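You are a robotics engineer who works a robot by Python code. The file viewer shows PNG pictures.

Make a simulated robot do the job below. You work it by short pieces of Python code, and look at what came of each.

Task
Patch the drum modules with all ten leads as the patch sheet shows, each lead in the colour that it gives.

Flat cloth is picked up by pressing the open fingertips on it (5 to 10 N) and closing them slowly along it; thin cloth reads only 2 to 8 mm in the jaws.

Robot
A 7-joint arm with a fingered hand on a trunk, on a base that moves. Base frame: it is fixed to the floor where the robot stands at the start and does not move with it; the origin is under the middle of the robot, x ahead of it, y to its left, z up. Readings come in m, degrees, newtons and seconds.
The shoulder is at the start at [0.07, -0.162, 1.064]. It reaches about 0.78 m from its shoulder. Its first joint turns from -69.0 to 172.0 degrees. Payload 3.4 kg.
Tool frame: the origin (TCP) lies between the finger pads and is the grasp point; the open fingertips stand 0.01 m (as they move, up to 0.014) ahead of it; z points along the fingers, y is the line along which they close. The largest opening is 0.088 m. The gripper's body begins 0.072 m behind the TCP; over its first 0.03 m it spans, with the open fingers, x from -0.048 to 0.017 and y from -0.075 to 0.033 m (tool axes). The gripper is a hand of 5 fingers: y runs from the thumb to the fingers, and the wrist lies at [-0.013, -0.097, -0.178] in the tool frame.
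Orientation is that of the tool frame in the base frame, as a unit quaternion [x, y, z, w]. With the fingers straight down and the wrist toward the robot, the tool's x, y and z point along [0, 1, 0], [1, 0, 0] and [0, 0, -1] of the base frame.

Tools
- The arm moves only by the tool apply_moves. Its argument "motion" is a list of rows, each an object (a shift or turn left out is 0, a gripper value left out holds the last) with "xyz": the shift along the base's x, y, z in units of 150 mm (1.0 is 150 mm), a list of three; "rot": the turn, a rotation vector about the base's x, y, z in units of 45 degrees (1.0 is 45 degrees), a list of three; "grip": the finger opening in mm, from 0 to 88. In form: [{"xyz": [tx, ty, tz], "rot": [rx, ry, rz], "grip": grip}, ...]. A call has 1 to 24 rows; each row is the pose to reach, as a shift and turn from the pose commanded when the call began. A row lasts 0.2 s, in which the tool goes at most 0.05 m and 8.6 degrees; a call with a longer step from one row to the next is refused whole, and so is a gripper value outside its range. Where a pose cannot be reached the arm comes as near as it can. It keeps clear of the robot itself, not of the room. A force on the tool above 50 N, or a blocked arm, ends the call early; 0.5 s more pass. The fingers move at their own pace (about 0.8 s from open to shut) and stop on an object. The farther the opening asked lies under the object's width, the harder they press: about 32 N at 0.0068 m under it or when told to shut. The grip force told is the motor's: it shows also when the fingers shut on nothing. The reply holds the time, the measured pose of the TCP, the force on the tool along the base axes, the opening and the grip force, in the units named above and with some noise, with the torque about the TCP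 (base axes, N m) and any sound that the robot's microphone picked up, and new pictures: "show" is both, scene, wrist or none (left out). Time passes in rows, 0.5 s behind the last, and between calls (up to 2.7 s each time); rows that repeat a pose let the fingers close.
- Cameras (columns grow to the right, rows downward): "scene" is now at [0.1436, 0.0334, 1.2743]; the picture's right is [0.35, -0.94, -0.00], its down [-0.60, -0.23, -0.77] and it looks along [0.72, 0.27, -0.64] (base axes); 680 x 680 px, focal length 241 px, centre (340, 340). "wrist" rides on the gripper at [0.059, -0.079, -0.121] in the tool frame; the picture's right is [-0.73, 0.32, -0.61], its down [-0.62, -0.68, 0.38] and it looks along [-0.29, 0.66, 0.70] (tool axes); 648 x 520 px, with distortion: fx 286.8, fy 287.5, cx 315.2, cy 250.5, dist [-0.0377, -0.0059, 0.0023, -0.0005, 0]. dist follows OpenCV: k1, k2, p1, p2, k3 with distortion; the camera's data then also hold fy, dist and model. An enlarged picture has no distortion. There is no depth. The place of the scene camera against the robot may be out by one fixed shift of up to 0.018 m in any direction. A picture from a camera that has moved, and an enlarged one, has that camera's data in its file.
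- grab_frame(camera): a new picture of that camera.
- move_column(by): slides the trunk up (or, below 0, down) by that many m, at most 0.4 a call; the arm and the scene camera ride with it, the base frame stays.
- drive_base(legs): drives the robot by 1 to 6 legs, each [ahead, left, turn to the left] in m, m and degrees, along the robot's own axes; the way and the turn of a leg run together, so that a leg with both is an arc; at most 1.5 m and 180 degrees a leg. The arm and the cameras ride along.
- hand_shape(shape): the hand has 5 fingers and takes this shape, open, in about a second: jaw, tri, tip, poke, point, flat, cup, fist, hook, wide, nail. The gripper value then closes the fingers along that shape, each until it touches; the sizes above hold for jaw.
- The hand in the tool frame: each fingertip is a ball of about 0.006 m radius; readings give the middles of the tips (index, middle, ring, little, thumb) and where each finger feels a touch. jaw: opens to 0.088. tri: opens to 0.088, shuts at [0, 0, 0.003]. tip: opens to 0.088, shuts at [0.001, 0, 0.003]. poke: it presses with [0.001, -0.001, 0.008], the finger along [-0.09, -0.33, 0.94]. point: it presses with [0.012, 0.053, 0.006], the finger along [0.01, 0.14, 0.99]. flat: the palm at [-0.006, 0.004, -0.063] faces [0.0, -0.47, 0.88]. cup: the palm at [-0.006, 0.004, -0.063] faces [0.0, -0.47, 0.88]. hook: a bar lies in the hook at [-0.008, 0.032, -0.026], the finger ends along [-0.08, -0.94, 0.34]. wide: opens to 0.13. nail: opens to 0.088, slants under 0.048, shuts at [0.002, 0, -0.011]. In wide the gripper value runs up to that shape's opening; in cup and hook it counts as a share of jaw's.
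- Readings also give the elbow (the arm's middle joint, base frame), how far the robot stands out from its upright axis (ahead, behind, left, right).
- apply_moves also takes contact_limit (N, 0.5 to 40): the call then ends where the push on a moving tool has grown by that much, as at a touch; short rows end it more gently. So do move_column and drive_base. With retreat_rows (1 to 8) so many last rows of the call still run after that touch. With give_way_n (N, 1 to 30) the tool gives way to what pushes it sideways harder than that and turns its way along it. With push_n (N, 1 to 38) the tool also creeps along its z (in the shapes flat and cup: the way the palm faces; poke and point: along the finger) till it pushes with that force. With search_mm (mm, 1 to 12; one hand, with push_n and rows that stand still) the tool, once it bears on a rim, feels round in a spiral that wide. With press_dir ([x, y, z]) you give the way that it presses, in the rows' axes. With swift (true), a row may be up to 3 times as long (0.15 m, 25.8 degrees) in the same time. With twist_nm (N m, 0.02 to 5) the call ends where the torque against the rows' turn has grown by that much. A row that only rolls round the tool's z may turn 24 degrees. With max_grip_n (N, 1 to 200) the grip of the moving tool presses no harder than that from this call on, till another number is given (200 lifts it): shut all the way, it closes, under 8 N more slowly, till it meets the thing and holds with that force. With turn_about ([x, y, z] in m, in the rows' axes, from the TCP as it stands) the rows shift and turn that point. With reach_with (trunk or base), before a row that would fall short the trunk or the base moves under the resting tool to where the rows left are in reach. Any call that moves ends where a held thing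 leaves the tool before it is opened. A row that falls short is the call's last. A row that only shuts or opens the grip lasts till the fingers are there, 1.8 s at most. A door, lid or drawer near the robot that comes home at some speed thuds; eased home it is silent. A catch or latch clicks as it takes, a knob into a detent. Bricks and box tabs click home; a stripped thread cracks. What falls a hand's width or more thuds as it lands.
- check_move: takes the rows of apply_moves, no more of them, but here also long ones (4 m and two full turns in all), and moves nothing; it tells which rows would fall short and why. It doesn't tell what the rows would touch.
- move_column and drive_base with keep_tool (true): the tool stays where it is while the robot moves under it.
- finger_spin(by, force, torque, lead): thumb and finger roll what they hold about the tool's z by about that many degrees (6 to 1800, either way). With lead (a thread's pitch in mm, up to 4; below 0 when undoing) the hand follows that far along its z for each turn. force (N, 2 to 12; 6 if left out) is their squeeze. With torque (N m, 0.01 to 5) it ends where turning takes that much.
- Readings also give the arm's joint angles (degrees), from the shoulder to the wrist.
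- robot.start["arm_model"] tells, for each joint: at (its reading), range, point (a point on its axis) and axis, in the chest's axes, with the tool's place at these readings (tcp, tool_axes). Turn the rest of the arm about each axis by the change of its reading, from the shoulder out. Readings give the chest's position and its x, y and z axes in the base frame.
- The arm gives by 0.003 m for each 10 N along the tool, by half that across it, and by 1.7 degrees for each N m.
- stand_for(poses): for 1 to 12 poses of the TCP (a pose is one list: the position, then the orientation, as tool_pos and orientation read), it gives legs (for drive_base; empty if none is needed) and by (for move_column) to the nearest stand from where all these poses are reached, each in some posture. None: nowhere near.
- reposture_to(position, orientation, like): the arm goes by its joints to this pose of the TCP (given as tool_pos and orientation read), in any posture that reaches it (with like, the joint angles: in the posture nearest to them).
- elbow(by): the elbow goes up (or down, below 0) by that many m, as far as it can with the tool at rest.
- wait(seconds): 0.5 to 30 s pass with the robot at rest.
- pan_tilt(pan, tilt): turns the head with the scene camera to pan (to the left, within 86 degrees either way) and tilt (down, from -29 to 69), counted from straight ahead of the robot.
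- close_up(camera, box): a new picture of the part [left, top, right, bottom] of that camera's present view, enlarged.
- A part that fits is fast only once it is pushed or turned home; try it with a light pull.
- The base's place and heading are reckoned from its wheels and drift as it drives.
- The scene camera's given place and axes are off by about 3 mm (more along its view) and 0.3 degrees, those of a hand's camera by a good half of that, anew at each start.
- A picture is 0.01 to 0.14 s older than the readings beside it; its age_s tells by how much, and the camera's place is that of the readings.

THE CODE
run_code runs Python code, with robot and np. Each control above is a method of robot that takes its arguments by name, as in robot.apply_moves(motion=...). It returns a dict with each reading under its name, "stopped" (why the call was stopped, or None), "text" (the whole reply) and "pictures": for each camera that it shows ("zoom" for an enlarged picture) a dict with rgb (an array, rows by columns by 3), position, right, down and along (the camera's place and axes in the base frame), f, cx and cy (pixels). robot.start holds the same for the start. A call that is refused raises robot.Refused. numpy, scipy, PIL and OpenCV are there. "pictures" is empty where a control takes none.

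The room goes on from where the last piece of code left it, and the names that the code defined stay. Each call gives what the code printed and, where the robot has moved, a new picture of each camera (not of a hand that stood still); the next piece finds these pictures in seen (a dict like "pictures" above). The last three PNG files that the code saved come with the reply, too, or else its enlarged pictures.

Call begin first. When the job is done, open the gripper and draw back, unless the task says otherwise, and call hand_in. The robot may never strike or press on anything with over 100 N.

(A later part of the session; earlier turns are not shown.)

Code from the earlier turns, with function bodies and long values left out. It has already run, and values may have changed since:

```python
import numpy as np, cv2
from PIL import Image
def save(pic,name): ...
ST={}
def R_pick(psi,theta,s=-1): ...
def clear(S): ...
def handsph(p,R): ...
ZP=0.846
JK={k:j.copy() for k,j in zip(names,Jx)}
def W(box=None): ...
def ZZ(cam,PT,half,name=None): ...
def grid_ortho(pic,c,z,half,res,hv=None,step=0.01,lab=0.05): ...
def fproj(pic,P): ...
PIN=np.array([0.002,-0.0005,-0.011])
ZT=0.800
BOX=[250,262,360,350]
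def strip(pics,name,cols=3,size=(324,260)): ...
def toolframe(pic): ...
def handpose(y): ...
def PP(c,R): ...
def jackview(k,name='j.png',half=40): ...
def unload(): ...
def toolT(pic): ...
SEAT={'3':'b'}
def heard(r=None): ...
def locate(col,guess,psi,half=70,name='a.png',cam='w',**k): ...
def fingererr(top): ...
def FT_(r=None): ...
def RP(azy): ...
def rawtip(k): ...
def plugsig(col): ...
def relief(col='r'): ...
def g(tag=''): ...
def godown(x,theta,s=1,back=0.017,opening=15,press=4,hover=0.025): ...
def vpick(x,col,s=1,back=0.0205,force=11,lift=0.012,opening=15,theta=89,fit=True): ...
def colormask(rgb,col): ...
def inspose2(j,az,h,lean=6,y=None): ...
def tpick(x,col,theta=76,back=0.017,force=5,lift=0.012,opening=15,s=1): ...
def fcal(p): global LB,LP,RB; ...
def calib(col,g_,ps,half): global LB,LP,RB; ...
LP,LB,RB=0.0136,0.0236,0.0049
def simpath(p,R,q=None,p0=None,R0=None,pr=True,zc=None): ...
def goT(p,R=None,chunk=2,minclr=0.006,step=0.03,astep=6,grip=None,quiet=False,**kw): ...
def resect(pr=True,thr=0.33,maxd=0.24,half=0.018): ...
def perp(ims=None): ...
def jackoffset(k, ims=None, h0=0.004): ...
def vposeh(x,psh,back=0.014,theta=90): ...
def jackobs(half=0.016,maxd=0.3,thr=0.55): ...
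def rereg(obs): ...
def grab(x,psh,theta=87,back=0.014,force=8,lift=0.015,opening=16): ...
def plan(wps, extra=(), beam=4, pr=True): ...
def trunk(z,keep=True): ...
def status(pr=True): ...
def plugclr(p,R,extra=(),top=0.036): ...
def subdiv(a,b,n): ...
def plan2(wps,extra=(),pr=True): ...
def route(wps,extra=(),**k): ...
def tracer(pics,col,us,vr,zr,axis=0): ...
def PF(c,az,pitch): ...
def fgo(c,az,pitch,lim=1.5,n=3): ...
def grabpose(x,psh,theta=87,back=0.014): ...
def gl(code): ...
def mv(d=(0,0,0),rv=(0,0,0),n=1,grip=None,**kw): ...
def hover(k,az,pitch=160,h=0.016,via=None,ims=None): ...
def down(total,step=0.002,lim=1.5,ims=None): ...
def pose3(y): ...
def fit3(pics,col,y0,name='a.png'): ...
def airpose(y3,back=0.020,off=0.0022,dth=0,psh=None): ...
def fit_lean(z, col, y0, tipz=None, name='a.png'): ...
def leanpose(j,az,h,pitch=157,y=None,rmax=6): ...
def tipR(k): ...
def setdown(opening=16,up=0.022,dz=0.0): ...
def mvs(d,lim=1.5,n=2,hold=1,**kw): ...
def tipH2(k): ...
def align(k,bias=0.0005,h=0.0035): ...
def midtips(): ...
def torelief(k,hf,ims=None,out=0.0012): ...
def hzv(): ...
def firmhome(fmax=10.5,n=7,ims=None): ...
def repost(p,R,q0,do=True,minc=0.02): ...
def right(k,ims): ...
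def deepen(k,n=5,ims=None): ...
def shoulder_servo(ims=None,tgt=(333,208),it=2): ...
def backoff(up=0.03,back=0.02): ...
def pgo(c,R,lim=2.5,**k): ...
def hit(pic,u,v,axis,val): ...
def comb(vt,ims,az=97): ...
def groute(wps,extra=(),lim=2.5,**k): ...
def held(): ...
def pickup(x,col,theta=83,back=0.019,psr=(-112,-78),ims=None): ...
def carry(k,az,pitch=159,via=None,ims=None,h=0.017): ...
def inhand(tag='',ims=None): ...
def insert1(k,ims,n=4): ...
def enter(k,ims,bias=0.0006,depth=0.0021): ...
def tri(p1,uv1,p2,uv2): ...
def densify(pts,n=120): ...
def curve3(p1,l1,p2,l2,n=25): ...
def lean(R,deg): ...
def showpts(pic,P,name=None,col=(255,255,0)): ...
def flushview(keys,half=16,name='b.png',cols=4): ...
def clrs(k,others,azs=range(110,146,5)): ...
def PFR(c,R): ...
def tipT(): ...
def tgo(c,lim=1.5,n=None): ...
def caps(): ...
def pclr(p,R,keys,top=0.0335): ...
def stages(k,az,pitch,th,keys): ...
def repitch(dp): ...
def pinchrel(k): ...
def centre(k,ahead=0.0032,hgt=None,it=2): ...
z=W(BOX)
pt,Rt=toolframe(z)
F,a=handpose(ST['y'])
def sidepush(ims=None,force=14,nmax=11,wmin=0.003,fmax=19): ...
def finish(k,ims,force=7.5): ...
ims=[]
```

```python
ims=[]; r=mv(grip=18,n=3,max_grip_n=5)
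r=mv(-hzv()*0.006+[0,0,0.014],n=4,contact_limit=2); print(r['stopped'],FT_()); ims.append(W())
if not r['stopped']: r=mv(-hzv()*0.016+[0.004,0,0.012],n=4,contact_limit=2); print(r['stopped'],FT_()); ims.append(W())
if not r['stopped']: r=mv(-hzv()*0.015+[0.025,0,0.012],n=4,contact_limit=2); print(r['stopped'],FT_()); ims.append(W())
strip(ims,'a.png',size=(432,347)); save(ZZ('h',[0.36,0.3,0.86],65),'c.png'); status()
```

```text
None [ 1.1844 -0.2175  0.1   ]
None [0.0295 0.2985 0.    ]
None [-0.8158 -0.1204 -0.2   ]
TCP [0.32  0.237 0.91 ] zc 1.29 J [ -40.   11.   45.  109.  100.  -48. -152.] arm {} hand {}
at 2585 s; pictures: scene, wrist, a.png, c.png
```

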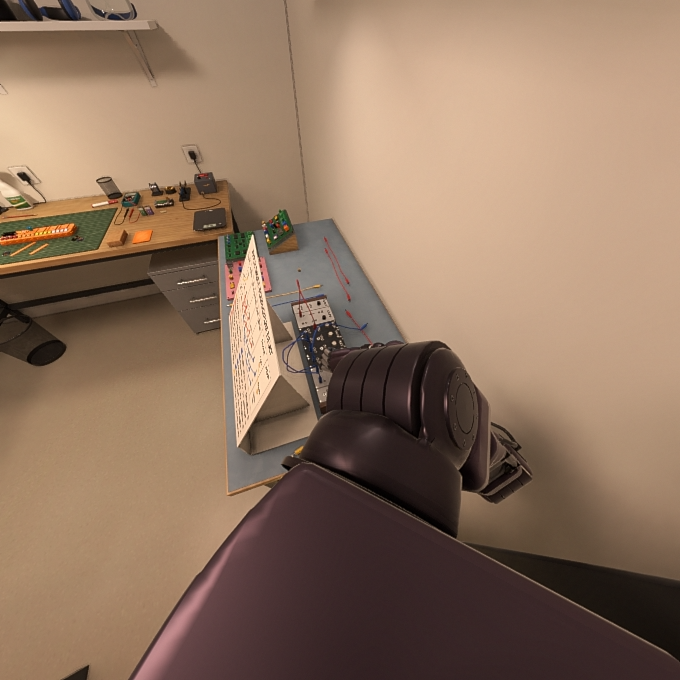

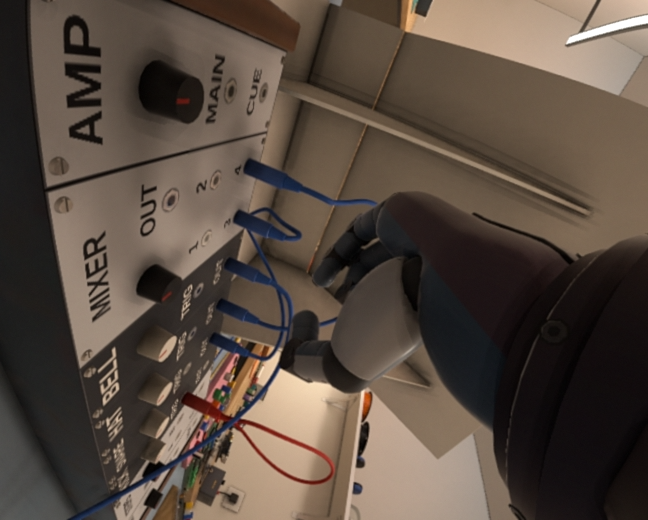

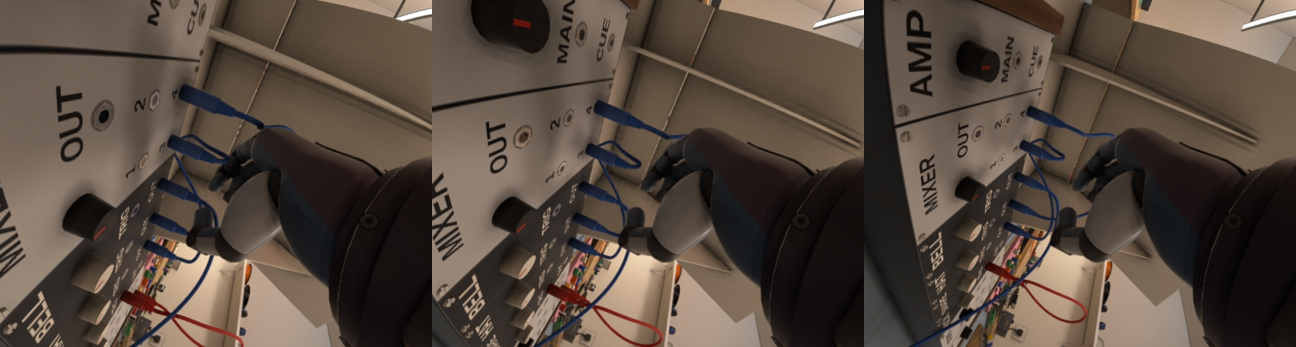

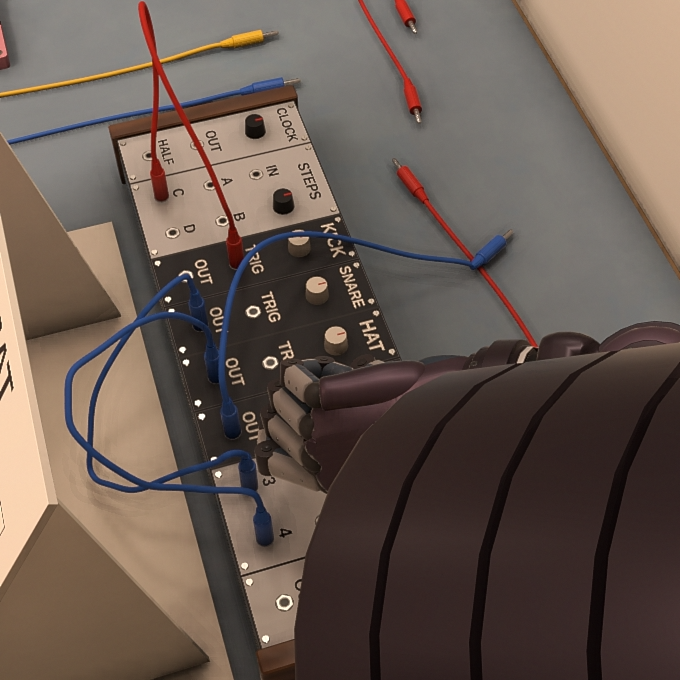

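```python
def stage3(k,az,pitch,th,keys):
    y=np.array([-th,-2,0.020,-0.003,-0.0016]); a=pclr(*leanpose(JK[k],az,-0.002,pitch,y=y),keys)
    y=np.array([-(pitch-90),0,0.020,-0.003,-0.0016]); b=pclr(*leanpose(JK[k],az,-0.006,pitch,y=y),keys)
    y=np.array([-(pitch-90),0,0.027,-0.003,-0.0016]); c=pclr(*leanpose(JK[k],az,-0.015,pitch,y=y),keys)
    d={kk:min(a[kk],b[kk],c[kk]) for kk in keys}; kk=min(d,key=d.get); return d[kk],kk
def table_(k,others,pitches=(157,150),azs=range(95,156,6)):
    keys=[x for x in list(SEAT)+others if x!=k]
    for p_ in pitches: print(k,others,p_,' '.join(f'{az}:{stage3(k,az,p_,84,keys)[1]}={stage3(k,az,p_,84,keys)[0]*1000:.0f}' for az in azs))
table_('2',[]); table_('2',['1']); table_('1',[]); table_('1',['2']); table_('KO',[]); table_('KO',['HT']); table_('D',[]); table_('D',['KO'])
table_('HT',['1','2']); table_('HT',['BT','1']); table_('BT',['1','2']); table_('BT',['2']); table_('BT',['HT','1','2']); table_('ST',['KO']); table_('ST',['KO','HT']); table_('B',['KO','D']); table_('A',['D','KO']); table_('A',['D','KO','B']); table_('COUT',[]); table_('COUT',['A','B']); table_('IN',['A','B','COUT']); table_('MO',['1','2'])
```

```text
2 [] 157 95:4=-5 101:4=-3 107:4=-0 113:4=2 119:4=4 125:4=7 131:4=8 137:4=10 143:4=11 149:4=12 155:4=14
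2 [] 150 95:4=-7 101:4=-6 107:4=-5 113:4=-2 119:4=1 125:4=3 131:4=5 137:4=6 143:4=7 149:4=8 155:4=10
2 ['1'] 157 95:4=-5 101:4=-3 107:4=-0 113:4=2 119:4=4 125:4=7 131:4=8 137:4=10 143:1=9 149:1=6 155:1=4
2 ['1'] 150 95:4=-7 101:4=-6 107:4=-5 113:4=-2 119:4=1 125:4=3 131:4=5 137:4=6 143:1=4 149:1=2 155:1=-0
1 [] 157 95:4=-9 101:4=-10 107:4=-9 113:4=-5 119:4=-3 125:4=-0 131:4=2 137:4=5 143:4=7 149:4=10 155:4=12
1 [] 150 95:3=-7 101:4=-8 107:4=-9 113:4=-5 119:4=-1 125:4=-1 131:4=1 137:4=3 143:4=5 149:4=7 155:4=9
1 ['2'] 157 95:4=-9 101:4=-10 107:4=-9 113:4=-5 119:4=-3 125:4=-0 131:4=2 137:2=1 143:2=-2 149:2=-5 155:2=-8
1 ['2'] 150 95:3=-7 101:4=-8 107:4=-9 113:4=-5 119:4=-1 125:4=-1 131:4=1 137:2=2 143:2=-2 149:2=-5 155:2=-8
KO [] 157 95:KT=-3 101:KT=-4 107:KT=-5 113:KT=-6 119:KT=-7 125:KT=-9 131:KT=-10 137:KT=-9 143:KT=-7 149:SO=-9 155:SO=-9
KO [] 150 95:KT=-3 101:KT=-4 107:KT=-4 113:KT=-6 119:KT=-7 125:KT=-9 131:KT=-10 137:KT=-8 143:KT=-6 149:SO=-8 155:SO=-10
KO ['HT'] 157 95:KT=-3 101:KT=-4 107:KT=-5 113:KT=-6 119:KT=-7 125:KT=-9 131:KT=-10 137:KT=-9 143:KT=-7 149:SO=-9 155:SO=-9
KO ['HT'] 150 95:KT=-3 101:KT=-4 107:KT=-4 113:KT=-6 119:KT=-7 125:KT=-9 131:KT=-10 137:KT=-8 143:KT=-6 149:SO=-8 155:SO=-10
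D [] 157 95:KT=-8 101:KT=-10 107:KT=-8 113:KT=-5 119:KT=-0 125:KT=4 131:KT=5 137:KT=5 143:KT=7 149:C=6 155:KT=2
D [] 150 95:KT=-4 101:KT=-5 107:KT=-4 113:KT=-1 119:KT=3 125:KT=7 131:C=8 137:C=6 143:C=4 149:C=2 155:C=-0
D ['KO'] 157 95:KT=-8 101:KT=-10 107:KT=-8 113:KT=-5 119:KT=-0 125:KO=3 131:KO=1 137:KO=-1 143:KO=-4 149:KO=-7 155:KO=-10
D ['KO'] 150 95:KT=-4 101:KT=-5 107:KT=-4 113:KT=-1 119:KT=3 125:KO=4 131:KO=2 137:KO=-0 143:KO=-3 149:KO=-7 155:KO=-10
HT ['1', '2'] 157 95:BO=-8 101:BO=-8 107:BO=-6 113:BO=-5 119:BO=-2 125:BO=1 131:BO=3 137:BO=6 143:BO=9 149:BO=12 155:HO=14
HT ['1', '2'] 150 95:HO=-7 101:HO=-6 107:BO=-5 113:BO=-5 119:BO=-2 125:BO=2 131:BO=3 137:BO=5 143:BO=7 149:HO=8 155:HO=10
HT ['BT', '1'] 157 95:BO=-8 101:BO=-8 107:BO=-6 113:BO=-5 119:BO=-2 125:BO=1 131:BT=-1 137:BT=-3 143:BT=-5 149:BT=-9 155:BT=-9
HT ['BT', '1'] 150 95:HO=-7 101:HO=-6 107:BO=-5 113:BO=-5 119:BO=-2 125:BO=2 131:BT=0 137:BT=-2 143:BT=-4 149:BT=-8 155:BT=-10
BT ['1', '2'] 157 95:3=-8 101:3=-8 107:3=-8 113:3=-6 119:3=-1 125:3=0 131:1=1 137:1=-1 143:1=-4 149:1=-7 155:1=-10
BT ['1', '2'] 150 95:BO=-7 101:BO=-6 107:3=-6 113:3=-6 119:3=-2 125:3=1 131:1=2 137:1=-0 143:1=-3 149:1=-7 155:1=-10
BT ['2'] 157 95:3=-8 101:3=-8 107:3=-8 113:3=-6 119:3=-1 125:3=0 131:3=3 137:3=6 143:3=9 149:3=11 155:3=13
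BT ['2'] 150 95:BO=-7 101:BO=-6 107:3=-6 113:3=-6 119:3=-2 125:3=1 131:3=2 137:3=4 143:3=6 149:BO=8 155:BO=10
BT ['HT', '1', '2'] 157 95:3=-8 101:3=-8 107:3=-8 113:3=-6 119:3=-1 125:3=0 131:1=1 137:1=-1 143:1=-4 149:1=-7 155:1=-10
BT ['HT', '1', '2'] 150 95:BO=-7 101:BO=-6 107:3=-6 113:3=-6 119:3=-2 125:3=1 131:1=2 137:1=-0 143:1=-3 149:1=-7 155:1=-10
ST ['KO'] 157 95:HO=-8 101:HO=-8 107:HO=-7 113:HO=-5 119:HO=-2 125:HO=1 131:HO=3 137:HO=6 143:HO=9 149:KT=11 155:KT=9
ST ['KO'] 150 95:SO=-7 101:SO=-6 107:HO=-5 113:HO=-5 119:HO=-2 125:HO=2 131:HO=3 137:HO=5 143:HO=7 149:KT=7 155:KT=5
ST ['KO', 'HT'] 157 95:HO=-8 101:HO=-8 107:HO=-7 113:HO=-5 119:HO=-2 125:HO=1 131:HT=-1 137:HT=-3 143:HT=-5 149:HT=-9 155:HT=-9
ST ['KO', 'HT'] 150 95:SO=-7 101:SO=-6 107:HO=-5 113:HO=-5 119:HO=-2 125:HO=2 131:HT=0 137:HT=-2 143:HT=-4 149:HT=-8 155:HT=-10
B ['KO', 'D'] 157 95:KO=-8 101:KO=-8 107:KO=-8 113:KO=-6 119:KO=-1 125:KO=0 131:KT=1 137:KT=-1 143:KT=-4 149:KT=-7 155:KT=-10
B ['KO', 'D'] 150 95:D=-7 101:D=-6 107:KO=-6 113:KO=-5 119:KO=-2 125:KO=1 131:KT=2 137:KT=-0 143:KT=-3 149:KT=-7 155:KT=-10
A ['D', 'KO'] 157 95:D=-9 101:D=-10 107:D=-9 113:D=-5 119:D=-3 125:D=-0 131:D=2 137:D=5 143:D=7 149:D=10 155:D=12
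A ['D', 'KO'] 150 95:C=-7 101:D=-8 107:D=-9 113:D=-5 119:D=-1 125:D=-1 131:D=1 137:D=3 143:D=5 149:D=7 155:D=9
A ['D', 'KO', 'B'] 157 95:D=-9 101:D=-10 107:D=-9 113:D=-5 119:D=-3 125:D=-0 131:D=2 137:B=1 143:B=-2 149:B=-5 155:B=-8
A ['D', 'KO', 'B'] 150 95:C=-7 101:D=-8 107:D=-9 113:D=-5 119:D=-1 125:D=-1 131:D=1 137:B=2 143:B=-2 149:B=-5 155:B=-8
COUT [] 157 95:C=-8 101:C=-8 107:C=-7 113:C=-6 119:C=-2 125:C=1 131:C=3 137:C=6 143:C=9 149:C=12 155:C=14
COUT [] 150 95:C=-4 101:C=-5 107:C=-5 113:C=-5 119:C=-2 125:C=2 131:C=3 137:C=5 143:C=7 149:C=9 155:C=12
COUT ['A', 'B'] 157 95:C=-8 101:C=-8 107:C=-7 113:C=-6 119:C=-2 125:C=1 131:A=-0 137:A=-2 143:A=-5 149:A=-8 155:A=-10
COUT ['A', 'B'] 150 95:C=-4 101:C=-5 107:C=-5 113:C=-5 119:C=-2 125:C=2 131:A=1 137:A=-1 143:A=-4 149:A=-8 155:A=-10
IN ['A', 'B', 'COUT'] 157 95:B=-8 101:B=-10 107:B=-11 113:B=-7 119:B=-4 125:B=-2 131:B=1 137:B=3 143:B=6 149:B=8 155:B=10
IN ['A', 'B', 'COUT'] 150 95:A=-8 101:A=-8 107:B=-9 113:B=-7 119:B=-3 125:B=-2 131:B=-0 137:B=1 143:B=3 149:B=5 155:B=7
MO ['1', '2'] 157 95:2=-7 101:2=-4 107:2=-2 113:2=1 119:2=3 125:2=5 131:2=7 137:2=8 143:2=9 149:2=11 155:2=12
MO ['1', '2'] 150 95:2=-8 101:2=-8 107:2=-6 113:2=-3 119:2=-1 125:2=1 131:2=3 137:2=4 143:2=6 149:2=7 155:2=8
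at 2585 s; pictures: none, as the robot has not moved
```

```python
def st_enter(k,az,pitch,keys,th=84,back=0.020):
    y=np.array([-th,-2,back,-0.003,-0.0016]); a=pclr(*leanpose(JK[k],az,-0.002,pitch,y=y),keys)
    y=np.array([-(pitch-90),0,back,-0.003,-0.0016]); b=pclr(*leanpose(JK[k],az,-0.0045,pitch,y=y),keys)
    d={kk:min(a[kk],b[kk]) for kk in keys}; kk=min(d,key=d.get); return d[kk],kk
def st_push(k,az,pitch,keys):
    y=np.array([-(pitch-90),0,0.027,-0.003,-0.0016]); d=pclr(*leanpose(JK[k],az,-0.0145,pitch,y=y),keys); kk=min(d,key=d.get); return d[kk],kk
def scan(k,others,azs=range(60,186,8)):
    keys=[x for x in list(SEAT)+others if x!=k]; f=lambda t:f'{t[1]}={t[0]*1000:.0f}'
    print(k,others)
    print('  enter155',' '.join(f'{az}:{f(st_enter(k,az,155,keys))}' for az in azs))
    print('  push 150',' '.join(f'{az}:{f(st_push(k,az,150,keys))}' for az in azs))
    print('  push 130',' '.join(f'{az}:{f(st_push(k,az,130,keys))}' for az in azs))
scan('KO',[]); scan('KO',['D']); scan('D',[]); scan('D',['KO']); scan('1',['2']); scan('B',['KO','D']); scan('B',[]); scan('BT',['1','2']); scan('HT',['1','2'])
```

```text
KO []
  enter155 60:3=-19 68:SO=-2 76:KT=-2 84:KT=-3 92:KT=-3 100:KT=-4 108:KT=-5 116:KT=-7 124:KT=-8 132:KT=-8 140:KT=-6 148:SO=-7 156:SO=-9 164:SO=-5 172:SO=-4 180:SO=-2
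  push 150 60:3=-17 68:SO=-2 76:SO=2 84:KT=4 92:KT=0 100:KT=-3 108:KT=-5 116:KT=-6 124:KT=-9 132:KT=-9 140:KT=-7 148:SO=-7 156:SO=-9 164:SO=-5 172:SO=-0 180:SO=4
  push 130 60:SO=5 68:SO=8 76:KT=6 84:KT=3 92:KT=-1 100:KT=-3 108:KT=-5 116:KT=-5 124:KT=-4 132:KT=-2 140:KT=0 148:SO=-2 156:SO=-5 164:SO=-5 172:SO=-2 180:SO=2
KO ['D']
  enter155 60:3=-19 68:SO=-2 76:KT=-2 84:KT=-3 92:KT=-3 100:KT=-4 108:KT=-5 116:KT=-7 124:KT=-8 132:KT=-8 140:KT=-6 148:SO=-7 156:SO=-9 164:SO=-5 172:SO=-4 180:SO=-2
  push 150 60:3=-17 68:SO=-2 76:SO=2 84:KT=4 92:KT=0 100:KT=-3 108:KT=-5 116:KT=-6 124:KT=-9 132:KT=-9 140:KT=-7 148:SO=-7 156:SO=-9 164:SO=-5 172:SO=-0 180:SO=4
  push 130 60:SO=5 68:SO=8 76:KT=6 84:KT=3 92:KT=-1 100:KT=-3 108:KT=-5 116:KT=-5 124:KT=-4 132:KT=-2 140:KT=0 148:SO=-2 156:SO=-5 164:SO=-5 172:SO=-2 180:SO=2
D []
  enter155 60:BO=-19 68:BO=2 76:KT=4 84:KT=1 92:KT=-3 100:KT=-5 108:KT=-4 116:KT=1 124:KT=6 132:KT=6 140:KT=7 148:C=5 156:C=2 164:C=-1 172:C=-3 180:KT=-5
  push 150 60:BO=-17 68:BO=4 76:KT=5 84:KT=0 92:KT=-3 100:KT=-5 108:KT=-3 116:KT=2 124:KT=7 132:KT=10 140:KT=11 148:KT=10 156:KT=5 164:KT=1 172:KT=-2 180:KT=-5
  push 130 60:KT=12 68:KT=10 76:KT=9 84:KT=8 92:KT=8 100:KT=9 108:KT=11 116:KT=14 124:KT=18 132:C=21 140:C=18 148:C=15 156:C=11 164:C=7 172:C=4 180:C=-0
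D ['KO']
  enter155 60:BO=-19 68:KO=-1 76:KO=3 84:KT=1 92:KT=-3 100:KT=-5 108:KT=-4 116:KT=1 124:KO=5 132:KO=2 140:KO=-2 148:KO=-6 156:KO=-9 164:KO=-6 172:KO=-6 180:KT=-5
  push 150 60:BO=-17 68:KO=-1 76:KO=3 84:KT=0 92:KT=-3 100:KT=-5 108:KT=-3 116:KT=2 124:KO=5 132:KO=2 140:KO=-1 148:KO=-6 156:KO=-11 164:KO=-6 172:KT=-2 180:KT=-5
  push 130 60:KO=5 68:KO=8 76:KT=9 84:KT=8 92:KT=8 100:KT=9 108:KT=11 116:KT=14 124:KO=11 132:KO=7 140:KO=2 148:KO=-2 156:KO=-6 164:KO=-7 172:KO=-3 180:C=-0
1 ['2']
  enter155 60:3=-5 68:3=-9 76:3=-7 84:3=-7 92:3=-7 100:4=-6 108:4=-7 116:4=-2 124:4=-1 132:4=2 140:2=-0 148:2=-4 156:2=-8 164:2=-8 172:2=-7 180:2=-7
  push 150 60:3=-5 68:3=-9 76:3=-7 84:3=-4 92:4=-5 100:4=-7 108:4=-8 116:4=-3 124:4=2 132:2=5 140:2=-0 148:2=-4 156:2=-8 164:2=-8 172:2=-5 180:2=-0
  push 130 60:3=-3 68:3=-7 76:3=-9 84:3=-5 92:3=-1 100:4=1 108:4=-2 116:4=-2 124:4=1 132:4=6 140:2=3 148:2=-2 156:2=-6 164:2=-10 172:2=-6 180:2=-2
B ['KO', 'D']
  enter155 60:D=-5 68:D=-9 76:D=-7 84:D=-7 92:D=-7 100:KO=-5 108:KO=-6 116:KO=-3 124:KO=0 132:KT=2 140:KT=-2 148:KT=-6 156:KT=-9 164:KT=-6 172:KT=-6 180:KT=-4
  push 150 60:D=-5 68:D=-9 76:D=-7 84:D=-4 92:KO=-3 100:KO=-5 108:KO=-6 116:KO=-4 124:KO=2 132:KT=2 140:KT=-1 148:KT=-6 156:KT=-11 164:KT=-6 172:KT=-2 180:KT=2
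  push 130 60:D=-3 68:D=-7 76:D=-9 84:D=-5 92:D=-1 100:D=3 108:KO=1 116:KO=-0 124:KO=2 132:KO=6 140:KT=2 148:KT=-2 156:KT=-6 164:KT=-7 172:KT=-3 180:KT=1
B []
  enter155 60:KT=-4 68:KT=-1 76:KT=3 84:KT=7 92:KT=12 100:KT=13 108:KT=13 116:KT=9 124:KT=5 132:KT=2 140:KT=-2 148:KT=-6 156:KT=-9 164:KT=-6 172:KT=-6 180:KT=-4
  push 150 60:KT=-5 68:KT=-1 76:KT=3 84:KT=7 92:KT=12 100:KT=17 108:KT=13 116:KT=9 124:KT=5 132:KT=2 140:KT=-1 148:KT=-6 156:KT=-11 164:KT=-6 172:KT=-2 180:KT=2
  push 130 60:KT=5 68:KT=8 76:KT=11 84:KT=15 92:KT=19 100:KT=23 108:KT=20 116:KT=15 124:KT=11 132:KT=7 140:KT=2 148:KT=-2 156:KT=-6 164:KT=-7 172:KT=-3 180:KT=1
BT ['1', '2']
  enter155 60:BO=-5 68:BO=-9 76:BO=-7 84:BO=-7 92:BO=-7 100:3=-5 108:3=-6 116:3=-3 124:3=0 132:1=2 140:1=-2 148:1=-6 156:1=-9 164:1=-6 172:1=-6 180:1=-4
  push 150 60:BO=-5 68:BO=-9 76:BO=-7 84:BO=-4 92:3=-4 100:3=-5 108:3=-6 116:3=-4 124:3=2 132:1=2 140:1=-1 148:1=-6 156:1=-10 164:1=-6 172:1=-2 180:1=2
  push 130 60:BO=-3 68:BO=-7 76:BO=-9 84:BO=-5 92:BO=-1 100:BO=3 108:3=1 116:3=-0 124:3=2 132:3=6 140:1=2 148:1=-2 156:1=-6 164:1=-7 172:1=-3 180:1=1
HT ['1', '2']
  enter155 60:HO=-5 68:HO=-9 76:HO=-7 84:HO=-7 92:HO=-7 100:HO=-5 108:BO=-4 116:BO=-3 124:BO=2 132:BO=4 140:BO=7 148:HO=11 156:HO=13 164:HO=15 172:HO=17 180:HO=19
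  push 150 60:HO=-5 68:HO=-9 76:HO=-7 84:HO=-4 92:BO=-2 100:BO=-4 108:BO=-4 116:BO=-3 124:BO=2 132:BO=7 140:BO=13 148:BO=17 156:BO=21 164:1=24 172:HO=28 180:HO=29
  push 130 60:HO=-3 68:HO=-7 76:HO=-9 84:HO=-5 92:HO=-1 100:HO=3 108:BO=3 116:BO=1 124:BO=3 132:BO=6 140:BO=11 148:BO=16 156:BO=20 164:BO=23 172:BO=26 180:BO=28
at 2585 s; pictures: none, as the robot has not moved
```

```python
ALL=[k for k in JK if k not in ('HALF','CUE')]
def vpose(k,psi,h,back=0.027,tilt=0):
    R=R_pick(psi,90+tilt,1); c=np.r_[JK[k],ZP+h+LP+back]
    return c-R.apply([0.003,-0.0016,-0.008]),R
for k in ('KO','B','1','BT','ST','A','D'):
    keys=[x for x in ALL if x!=k]; out=[]
    for psi in range(90,290,15):
        d=pclr(*vpose(k,psi,-0.0145),keys); kk=min(d,key=d.get); out.append(f'{psi}:{kk}={d[kk]*1000:.0f}')
    print(k,' '.join(out))
print(PIN)
```

```text
KO 90:KT=-5 105:KT=-2 120:KT=-1 135:KT=0 150:KT=1 165:D=3 180:D=-1 195:D=1 210:D=3 225:D=1 240:D=2 255:KT=-0 270:KT=-3 285:KT=1
B 90:D=-3 105:D=1 120:D=8 135:IN=5 150:IN=7 165:A=1 180:A=-5 195:A=-1 210:A=-1 225:A=0 240:A=1 255:D=1 270:D=-5 285:D=-2
1 90:3=-3 105:3=1 120:3=8 135:4=10 150:2=6 165:2=-0 180:2=-3 195:2=1 210:BT=3 225:BT=1 240:BT=2 255:3=1 270:3=-5 285:3=-2
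BT 90:BO=-3 105:BO=1 120:BO=8 135:3=14 150:1=9 165:1=3 180:HT=1 195:HT=3 210:HT=5 225:HT=2 240:HT=3 255:BO=1 270:BO=-5 285:BO=-2
ST 90:SO=-3 105:SO=1 120:SO=8 135:SO=15 150:HT=11 165:KT=5 180:KT=1 195:KT=3 210:KT=5 225:KT=2 240:KT=3 255:SO=1 270:SO=-5 285:SO=-1
A 90:IN=-6 105:IN=-2 120:IN=-3 135:IN=0 150:IN=1 165:B=-0 180:B=-3 195:B=1 210:COUT=4 225:COUT=2 240:COUT=3 255:IN=-2 270:IN=-5 285:C=-1
D 90:B=-5 105:B=-2 120:B=-1 135:B=0 150:B=1 165:C=1 180:C=-5 195:C=-1 210:C=-1 225:C=0 240:C=1 255:B=-0 270:B=-3 285:B=1
[ 0.002  -0.0005 -0.011 ]
at 2585 s; pictures: none, as the robot has not moved
```

```python
mv(grip=16,max_grip_n=5)
route([PP([0.38,0.24,0.94],R_pick(-85,135,1)),PP([0.47,0.33,0.915],R_pick(-150,97,1)),PP([0.49,0.385,0.87],R_pick(-155,97,1))])
a=W(); Image.fromarray(grid_ortho(a,[0.49,0.39],ZT+0.005,0.08,0.0003)).save('b.png'); save(a,'c.png')
```

```text
plan2 [('z', 1.36), '.', '.', '.'] margin 0.053 t 7.1
TCP [0.495 0.386 0.86 ] zc 1.36 J [ -2.  30.  64.  55.  42. -53. -59.] arm {} hand {}
at 2607 s; pictures: scene, wrist, b.png, c.png
```

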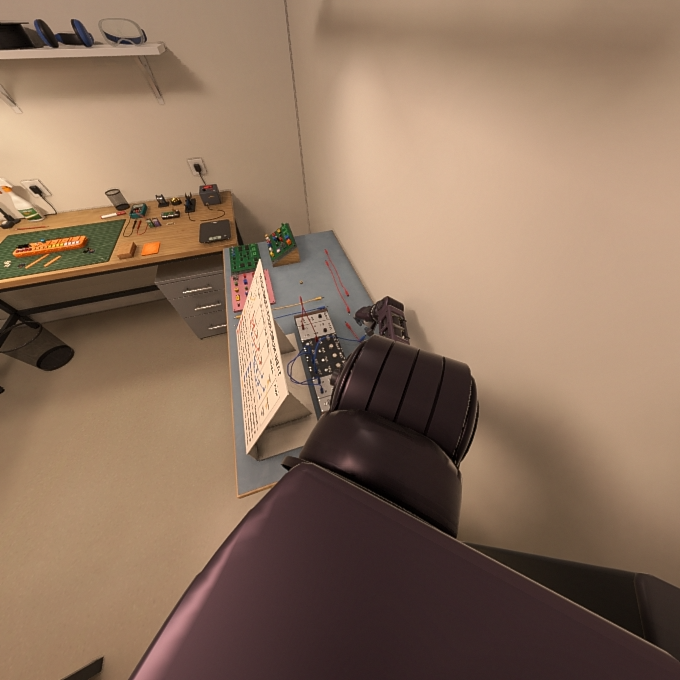

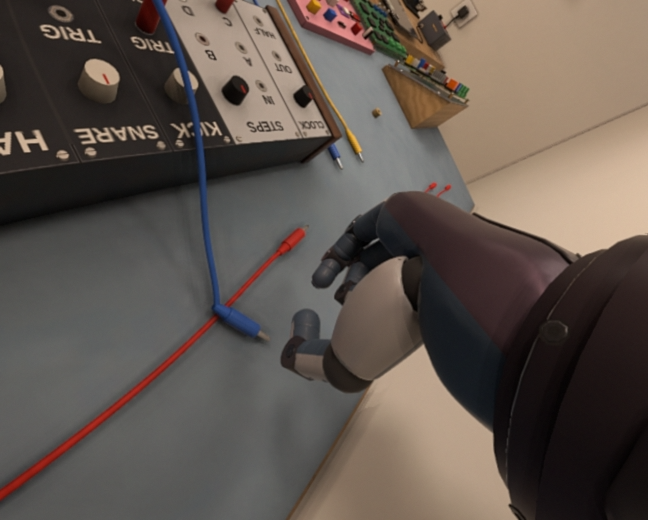

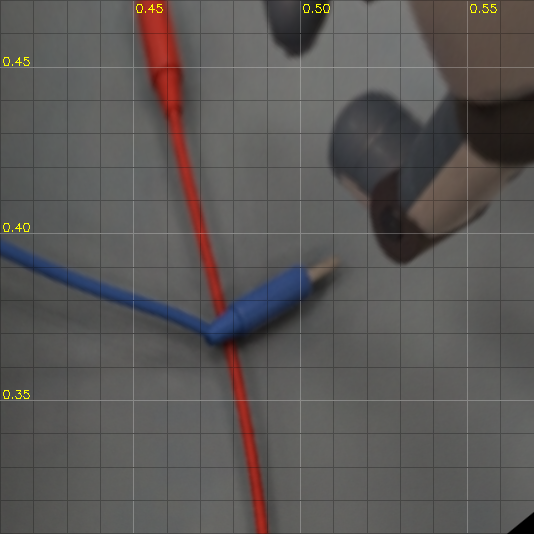

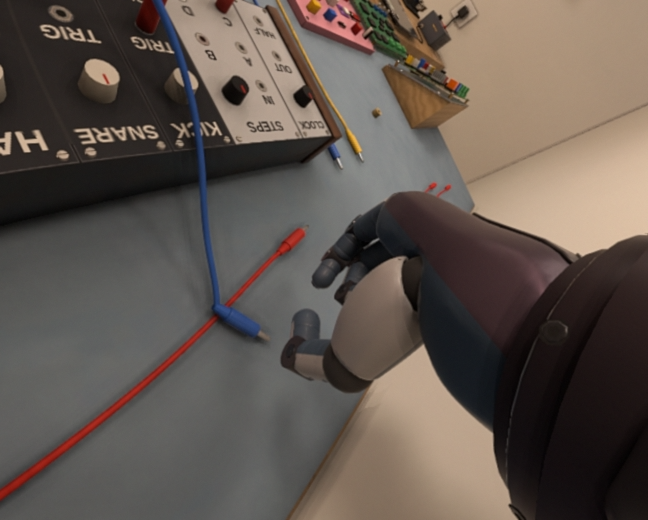

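```python
x,q=locate('b',(0.502,0.386),30,half=45)
pp,Rp=grabpose(x,-152,94,back=0.012); print(clear(handsph(pp,Rp)))
route([(pp+[0,0,0.028],Rp)],[(pp-[0,0,0.004],Rp)])
grab(x,-152,94,back=0.012,force=7); ST['col']='b'; save(W(),'b.png')
```

```text
plug [ 0.5011  0.3859 31.2647] fit 0.97 160
{'wall': 0.031, 'table': -0.001, 'case': 0.064, 'sheet': 0.24, 'lamp': 0.671}
plan2 [('z', 1.22), '.'] margin 0.043 t 1.3
TCP [0.493 0.381 0.822] zc 1.22 J [-13.  34.  62.  77.  48. -69. -43.] arm {'wall': 0.045} hand {}
TCP [0.492 0.383 0.822] zc 1.22 J [-13.  34.  62.  76.  48. -69. -44.] arm {'wall': 0.044} hand {}
down: err mm [-0.4  0.4  0.3] F [0.4, -0.6, 3.5]
lift w 6.2 N 6.5 Fz -0.3 tips [  2.6   8.  -11.2] [  2.2  -9.5 -12.1] t [  2.9   4.2 -11.2] [  1.9  -6.  -12.2]
at 2621 s; pictures: scene, wrist, a.png, pick.png, b.png
```

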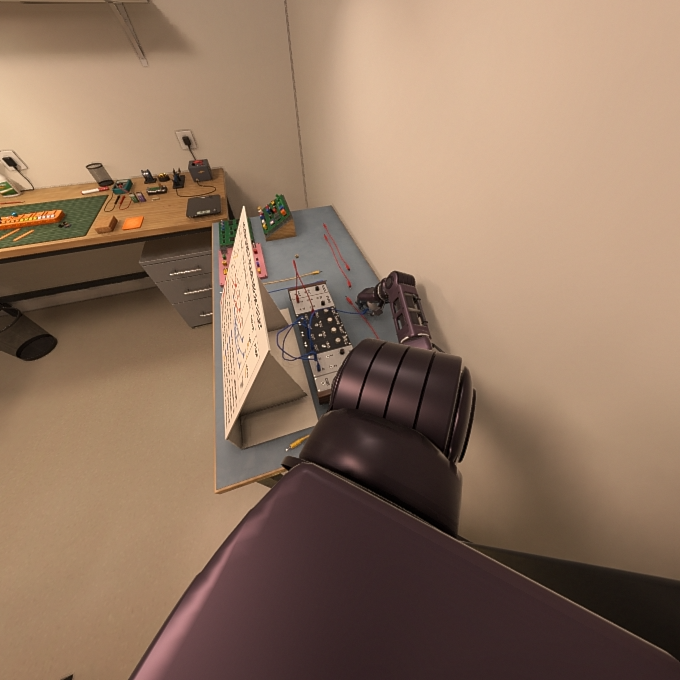

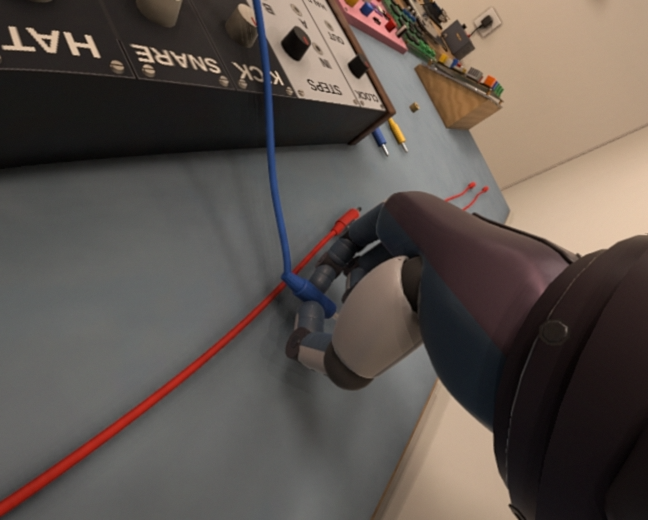

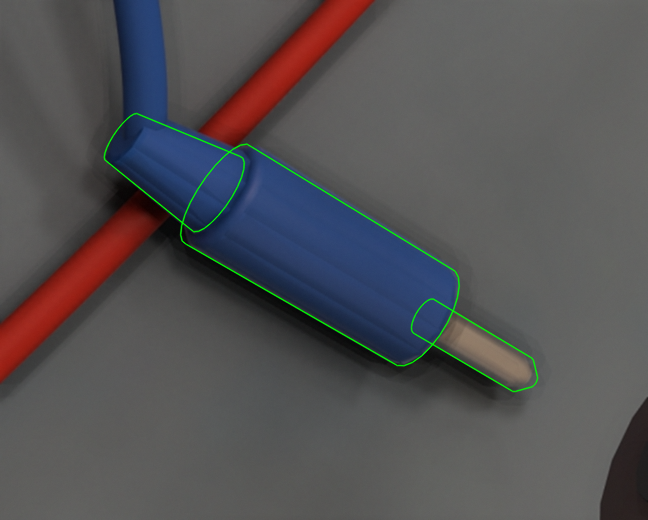

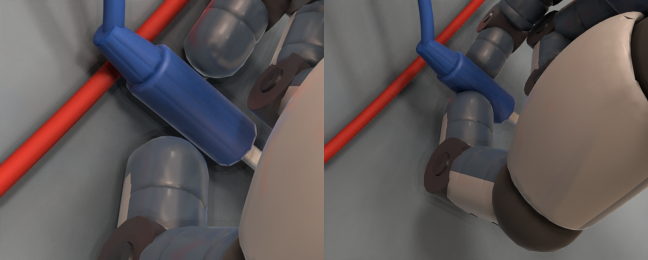

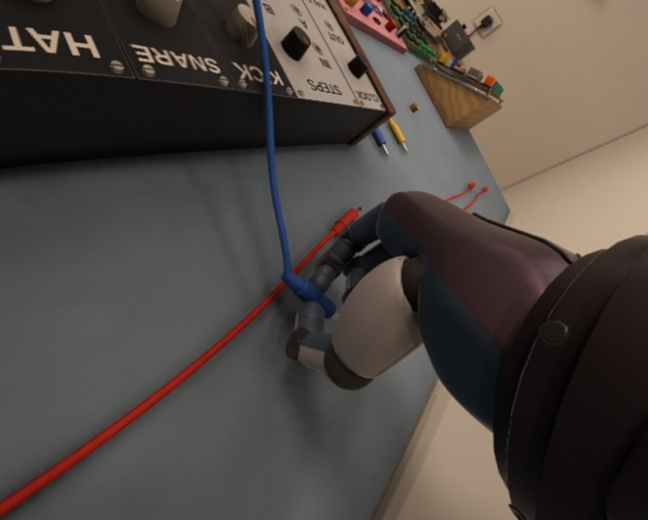

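```python
def stage(psh,theta,v=0.20,via=None,h=0.86):
    wl=PP([0.449,v,0.803],R_pick(psh,theta,1))
    route((via or [])+[PP([0.452,v,0.84],R_pick(psh,theta,1)),PP([0.449,v,0.822],R_pick(psh,theta,1))],[wl],step=0.025); held(); a=W()
    Fw,ps_=setdown(up=0.03); print('set down',Fw,ps_); return Fw,ps_,a
def turnround(Fw,ps_,col):
    v=Fw[1]+0.02
    route([PP([0.455,v,0.905],R_pick(110,88,1)),PP([0.45,v,0.905],R_pick(180,88,1)),PP([0.44,v+0.005,0.89],R_pick(-95,86,1))])
    return locate(col,Fw,ps_,half=50)
Fw,ps_,a=stage(90,94,0.195,via=[PP([0.485,0.33,0.86],R_pick(165,94,1)),PP([0.465,0.25,0.86],R_pick(115,94,1))])
save(a,'b.png'); save(W(),'c.png')
```

```text
plan2 ['.', ('z', 1.36), '.', '.', '.'] margin 0.045 t 6.8
TCP [0.449 0.192 0.812] zc 1.36 J [  1.  -4.  61.  86. -40. -80.  81.] arm {} hand {'table': 0.015, 'case': 0.016}
plan2 [('z', 1.43), '.'] margin 0.062 t 0.5
TCP [0.448 0.192 0.833] zc 1.43 J [ -0.  -0.  57.  72. -39. -73.  91.] arm {} hand {'case': 0.016}
set down [0.4488 0.1838] -89.99152935364008
at 2647 s; pictures: scene, wrist, b.png, c.png
```

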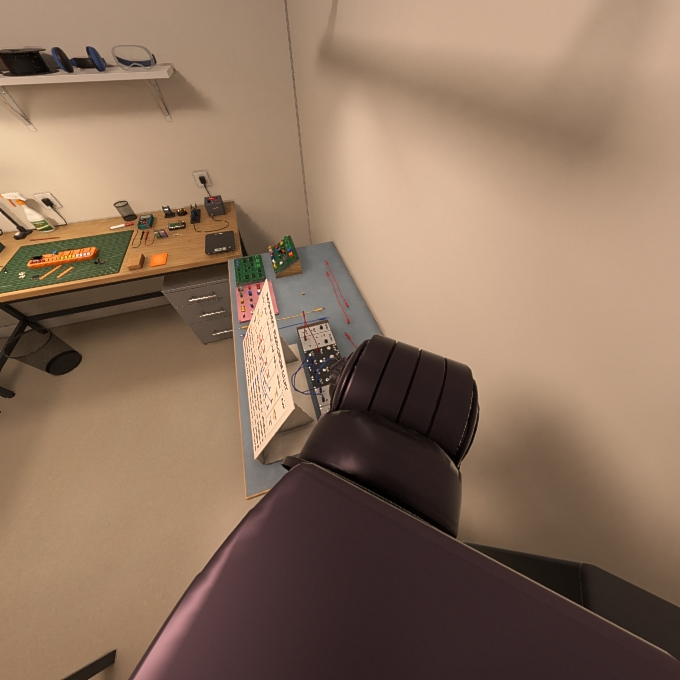

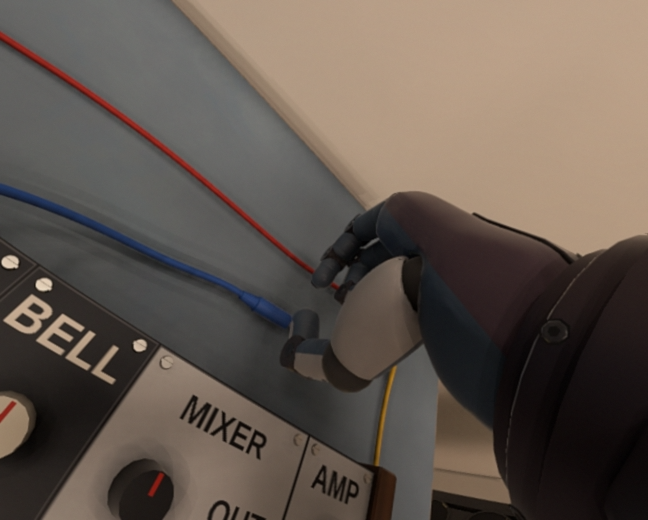

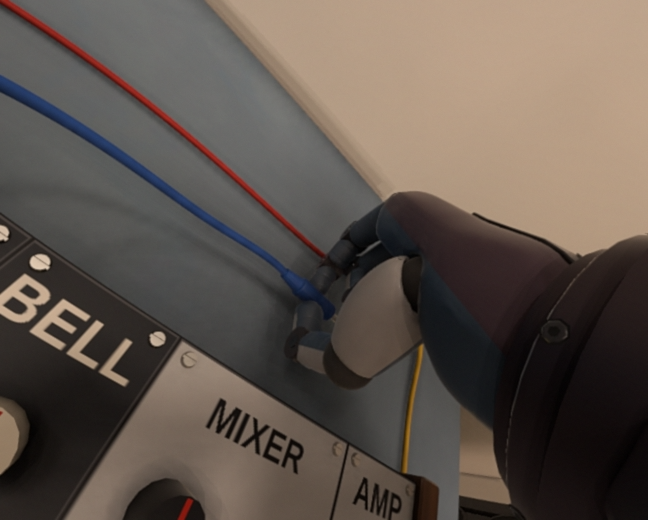

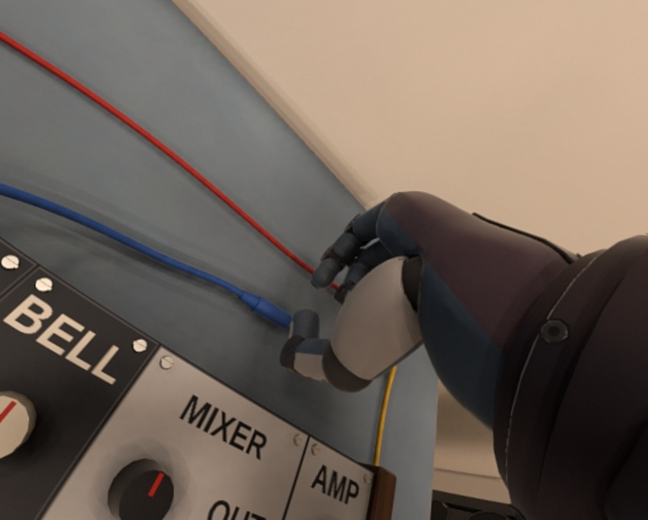

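```python
x,q=turnround(Fw,ps_,'b'); assert q>0.8
ims=[]; pickup(x,'b',back=0.018,ims=ims); strip(ST['ims']+ims,'b.png',cols=4); save(ZZ('h',[0.36,0.28,0.86],70),'c.png')
```

```text
plan2 ['.', ('z', 1.36), '.', ('z', 1.43), '.'] margin 0.042 t 4.3
TCP [0.439 0.21  0.878] zc 1.43 J [ -19.   28.   48.   56.   72.  -80. -107.] arm {'wall': 0.044} hand {}
plug [  0.4503   0.1857 -82.6108] fit 0.92 213
pick clr 0.004 0.031
plan2 [('z', 1.36), '.'] margin 0.033 t 1.2
TCP [0.446 0.203 0.823] zc 1.36 J [ -23.   38.   32.   53.   86.  -80. -111.] arm {'wall': 0.039} hand {'case': 0.007}
TCP [0.448 0.204 0.82 ] zc 1.36 J [ -23.   39.   29.   52.   88.  -78. -112.] arm {'wall': 0.038} hand {'case': 0.006}
down: err mm [ 1.   0.8 -0.6] F [0.3, -0.9, 4.9]
lift w 5.2 N 5.9 Fz -0.2 tips [ 2.8  7.3 -9.8] [  1.8 -10.3 -12.5] t [  3.3   3.2 -10.3] [  1.5  -5.8 -11.4]
in hand [-78.4  -0.2  19.8  -2.1  -0.9] off [-0.5  0.1  2.3] 173
plan2 ['.', '.'] margin 0.032 t 2.9
TCP [0.419 0.217 0.877] zc 1.36 J [ -27.   17.   56.   86.   72.  -81. -116.] arm {} hand {}
a hand [-82.5  -1.8  19.8  -1.7  -1.9] q 255 grip 0.0053 6.0
at 2701 s; pictures: scene, wrist, pick.png, b.png, c.png
```

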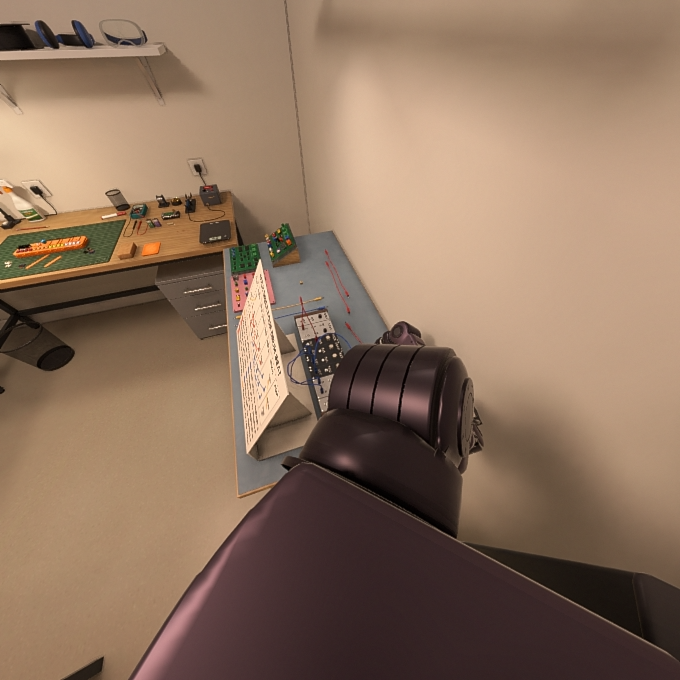

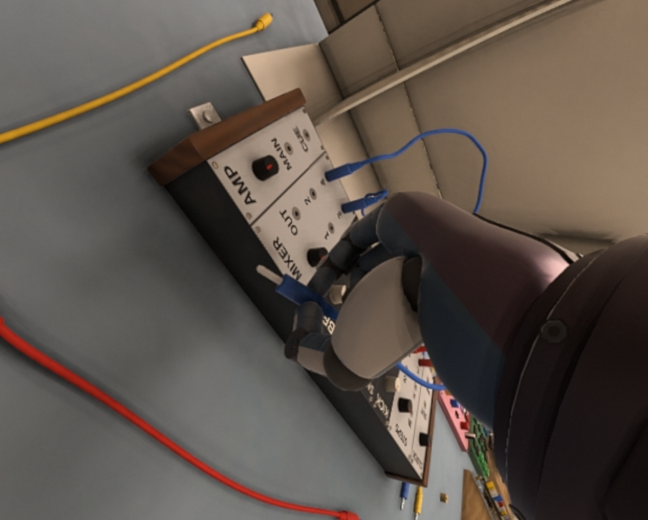

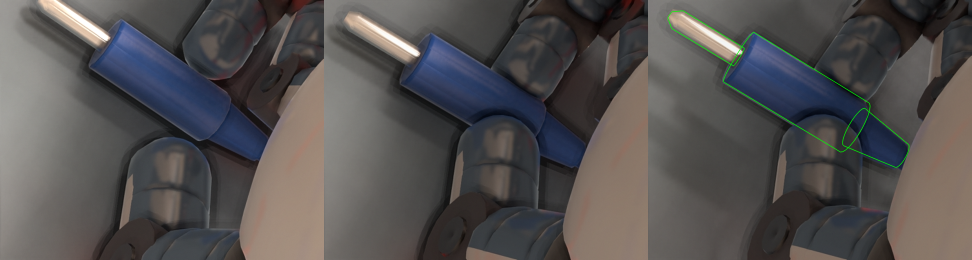

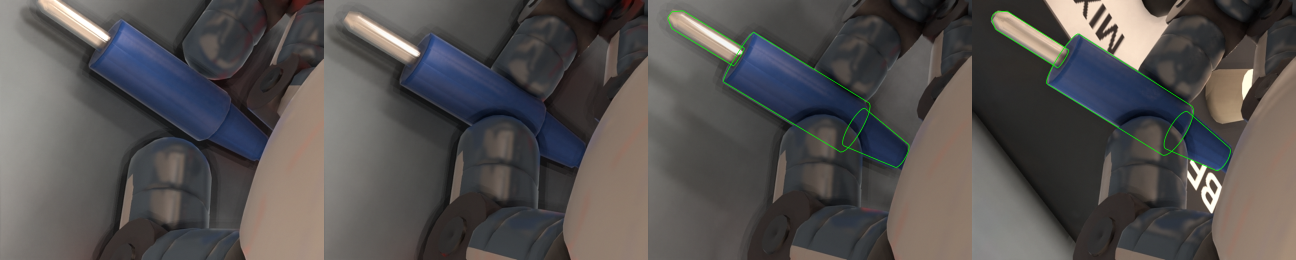

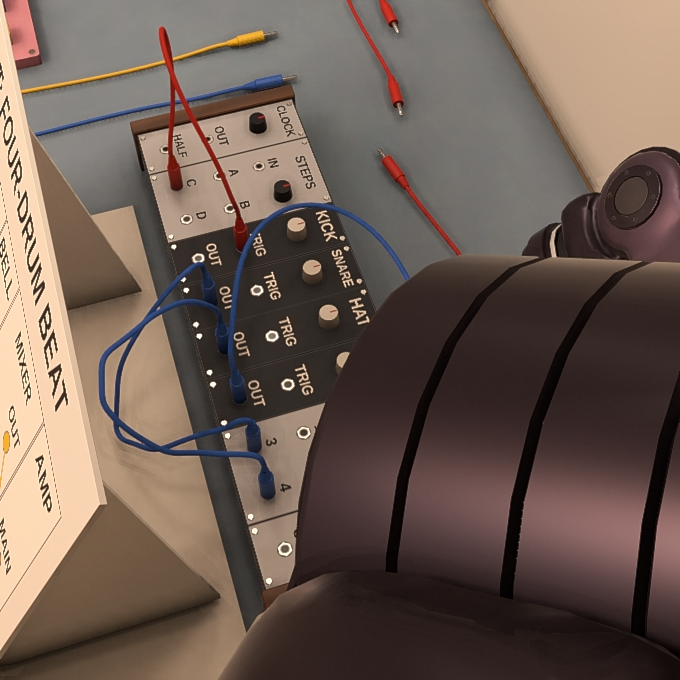

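```python
ims=[]
o=carry('2',138,158,via=[PP([0.365,0.185,0.918],R_pick(-62,146,1))],ims=ims); jackview('2',half=30); save(ZZ('h',[0.33,0.26,0.88],60),'c.png')
```

```text
plan2 ['.'] margin 0.062 t 1.1
TCP [0.36  0.194 0.914] zc 1.36 J [ -30.    5.   59.   93.   92.  -78. -162.] arm {} hand {}
b hand [-82.5  -3.9  20.2  -2.5  -1.7] q 223 grip 0.0034 5.8
clr {'4': 0.011} 0.019
plan2 [('z', 1.22), '.'] margin 0.039 t 0.7
TCP [0.302 0.203 0.893] zc 1.22 J [ -38.   19.   51.  105.  115.  -80. -160.] arm {'wall': 0.037} hand {}
hover hand [-80.4  -1.7  19.7  -2.8  -2.1] q 185 grip 0.0043 6.4
tip [-3.1  0.7 17. ] depth 3.2 side -0.2 n 5 reg [ 0.4  0.7 -0.6] axis [  7.4 -10.2] camz 32
tip [-3.1  0.7 17. ] depth 3.2 side -0.2 n 5 reg [ 0.4  0.7 -0.6] axis [  7.4 -10.2] camz 32
 hand [-80.2  -1.8  19.8  -2.5  -2.2] q 197 grip 0.0043 5.8
tip [-0.3 -0.   7.2] depth 0.3 side 0.1 n 5 reg [ 1.9  0.2 -0.6] axis [  7.3 -10. ] camz 22
 hand [-78.5   1.   20.2  -2.5  -2.5] q 203 grip 0.0041 6.0
tip [-1.5 -0.3  3.2] depth 1.5 side 0.5 n 4 reg [ 3.9  0.3 -0.4] axis [  4.1 -10.9] camz 18
 hand [-78.6   0.9  20.2  -2.4  -2.6] q 202 grip 0.0041 6.0
tip [-1.4  0.   2.9] depth 1.4 side 0.2 n 4 reg [ 0.3  1.  -0.5] axis [  4.2 -11.1] camz 18
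 w 4.1 N 6.0 Fz 0.2 tips [  3.    6.5 -10.8] [  3.  -11.  -11.3] t [ 1.9  1.8 -9. ] [  3.1  -7.1 -10.3]
at 2721 s; pictures: scene, wrist, j.png, c.png
```

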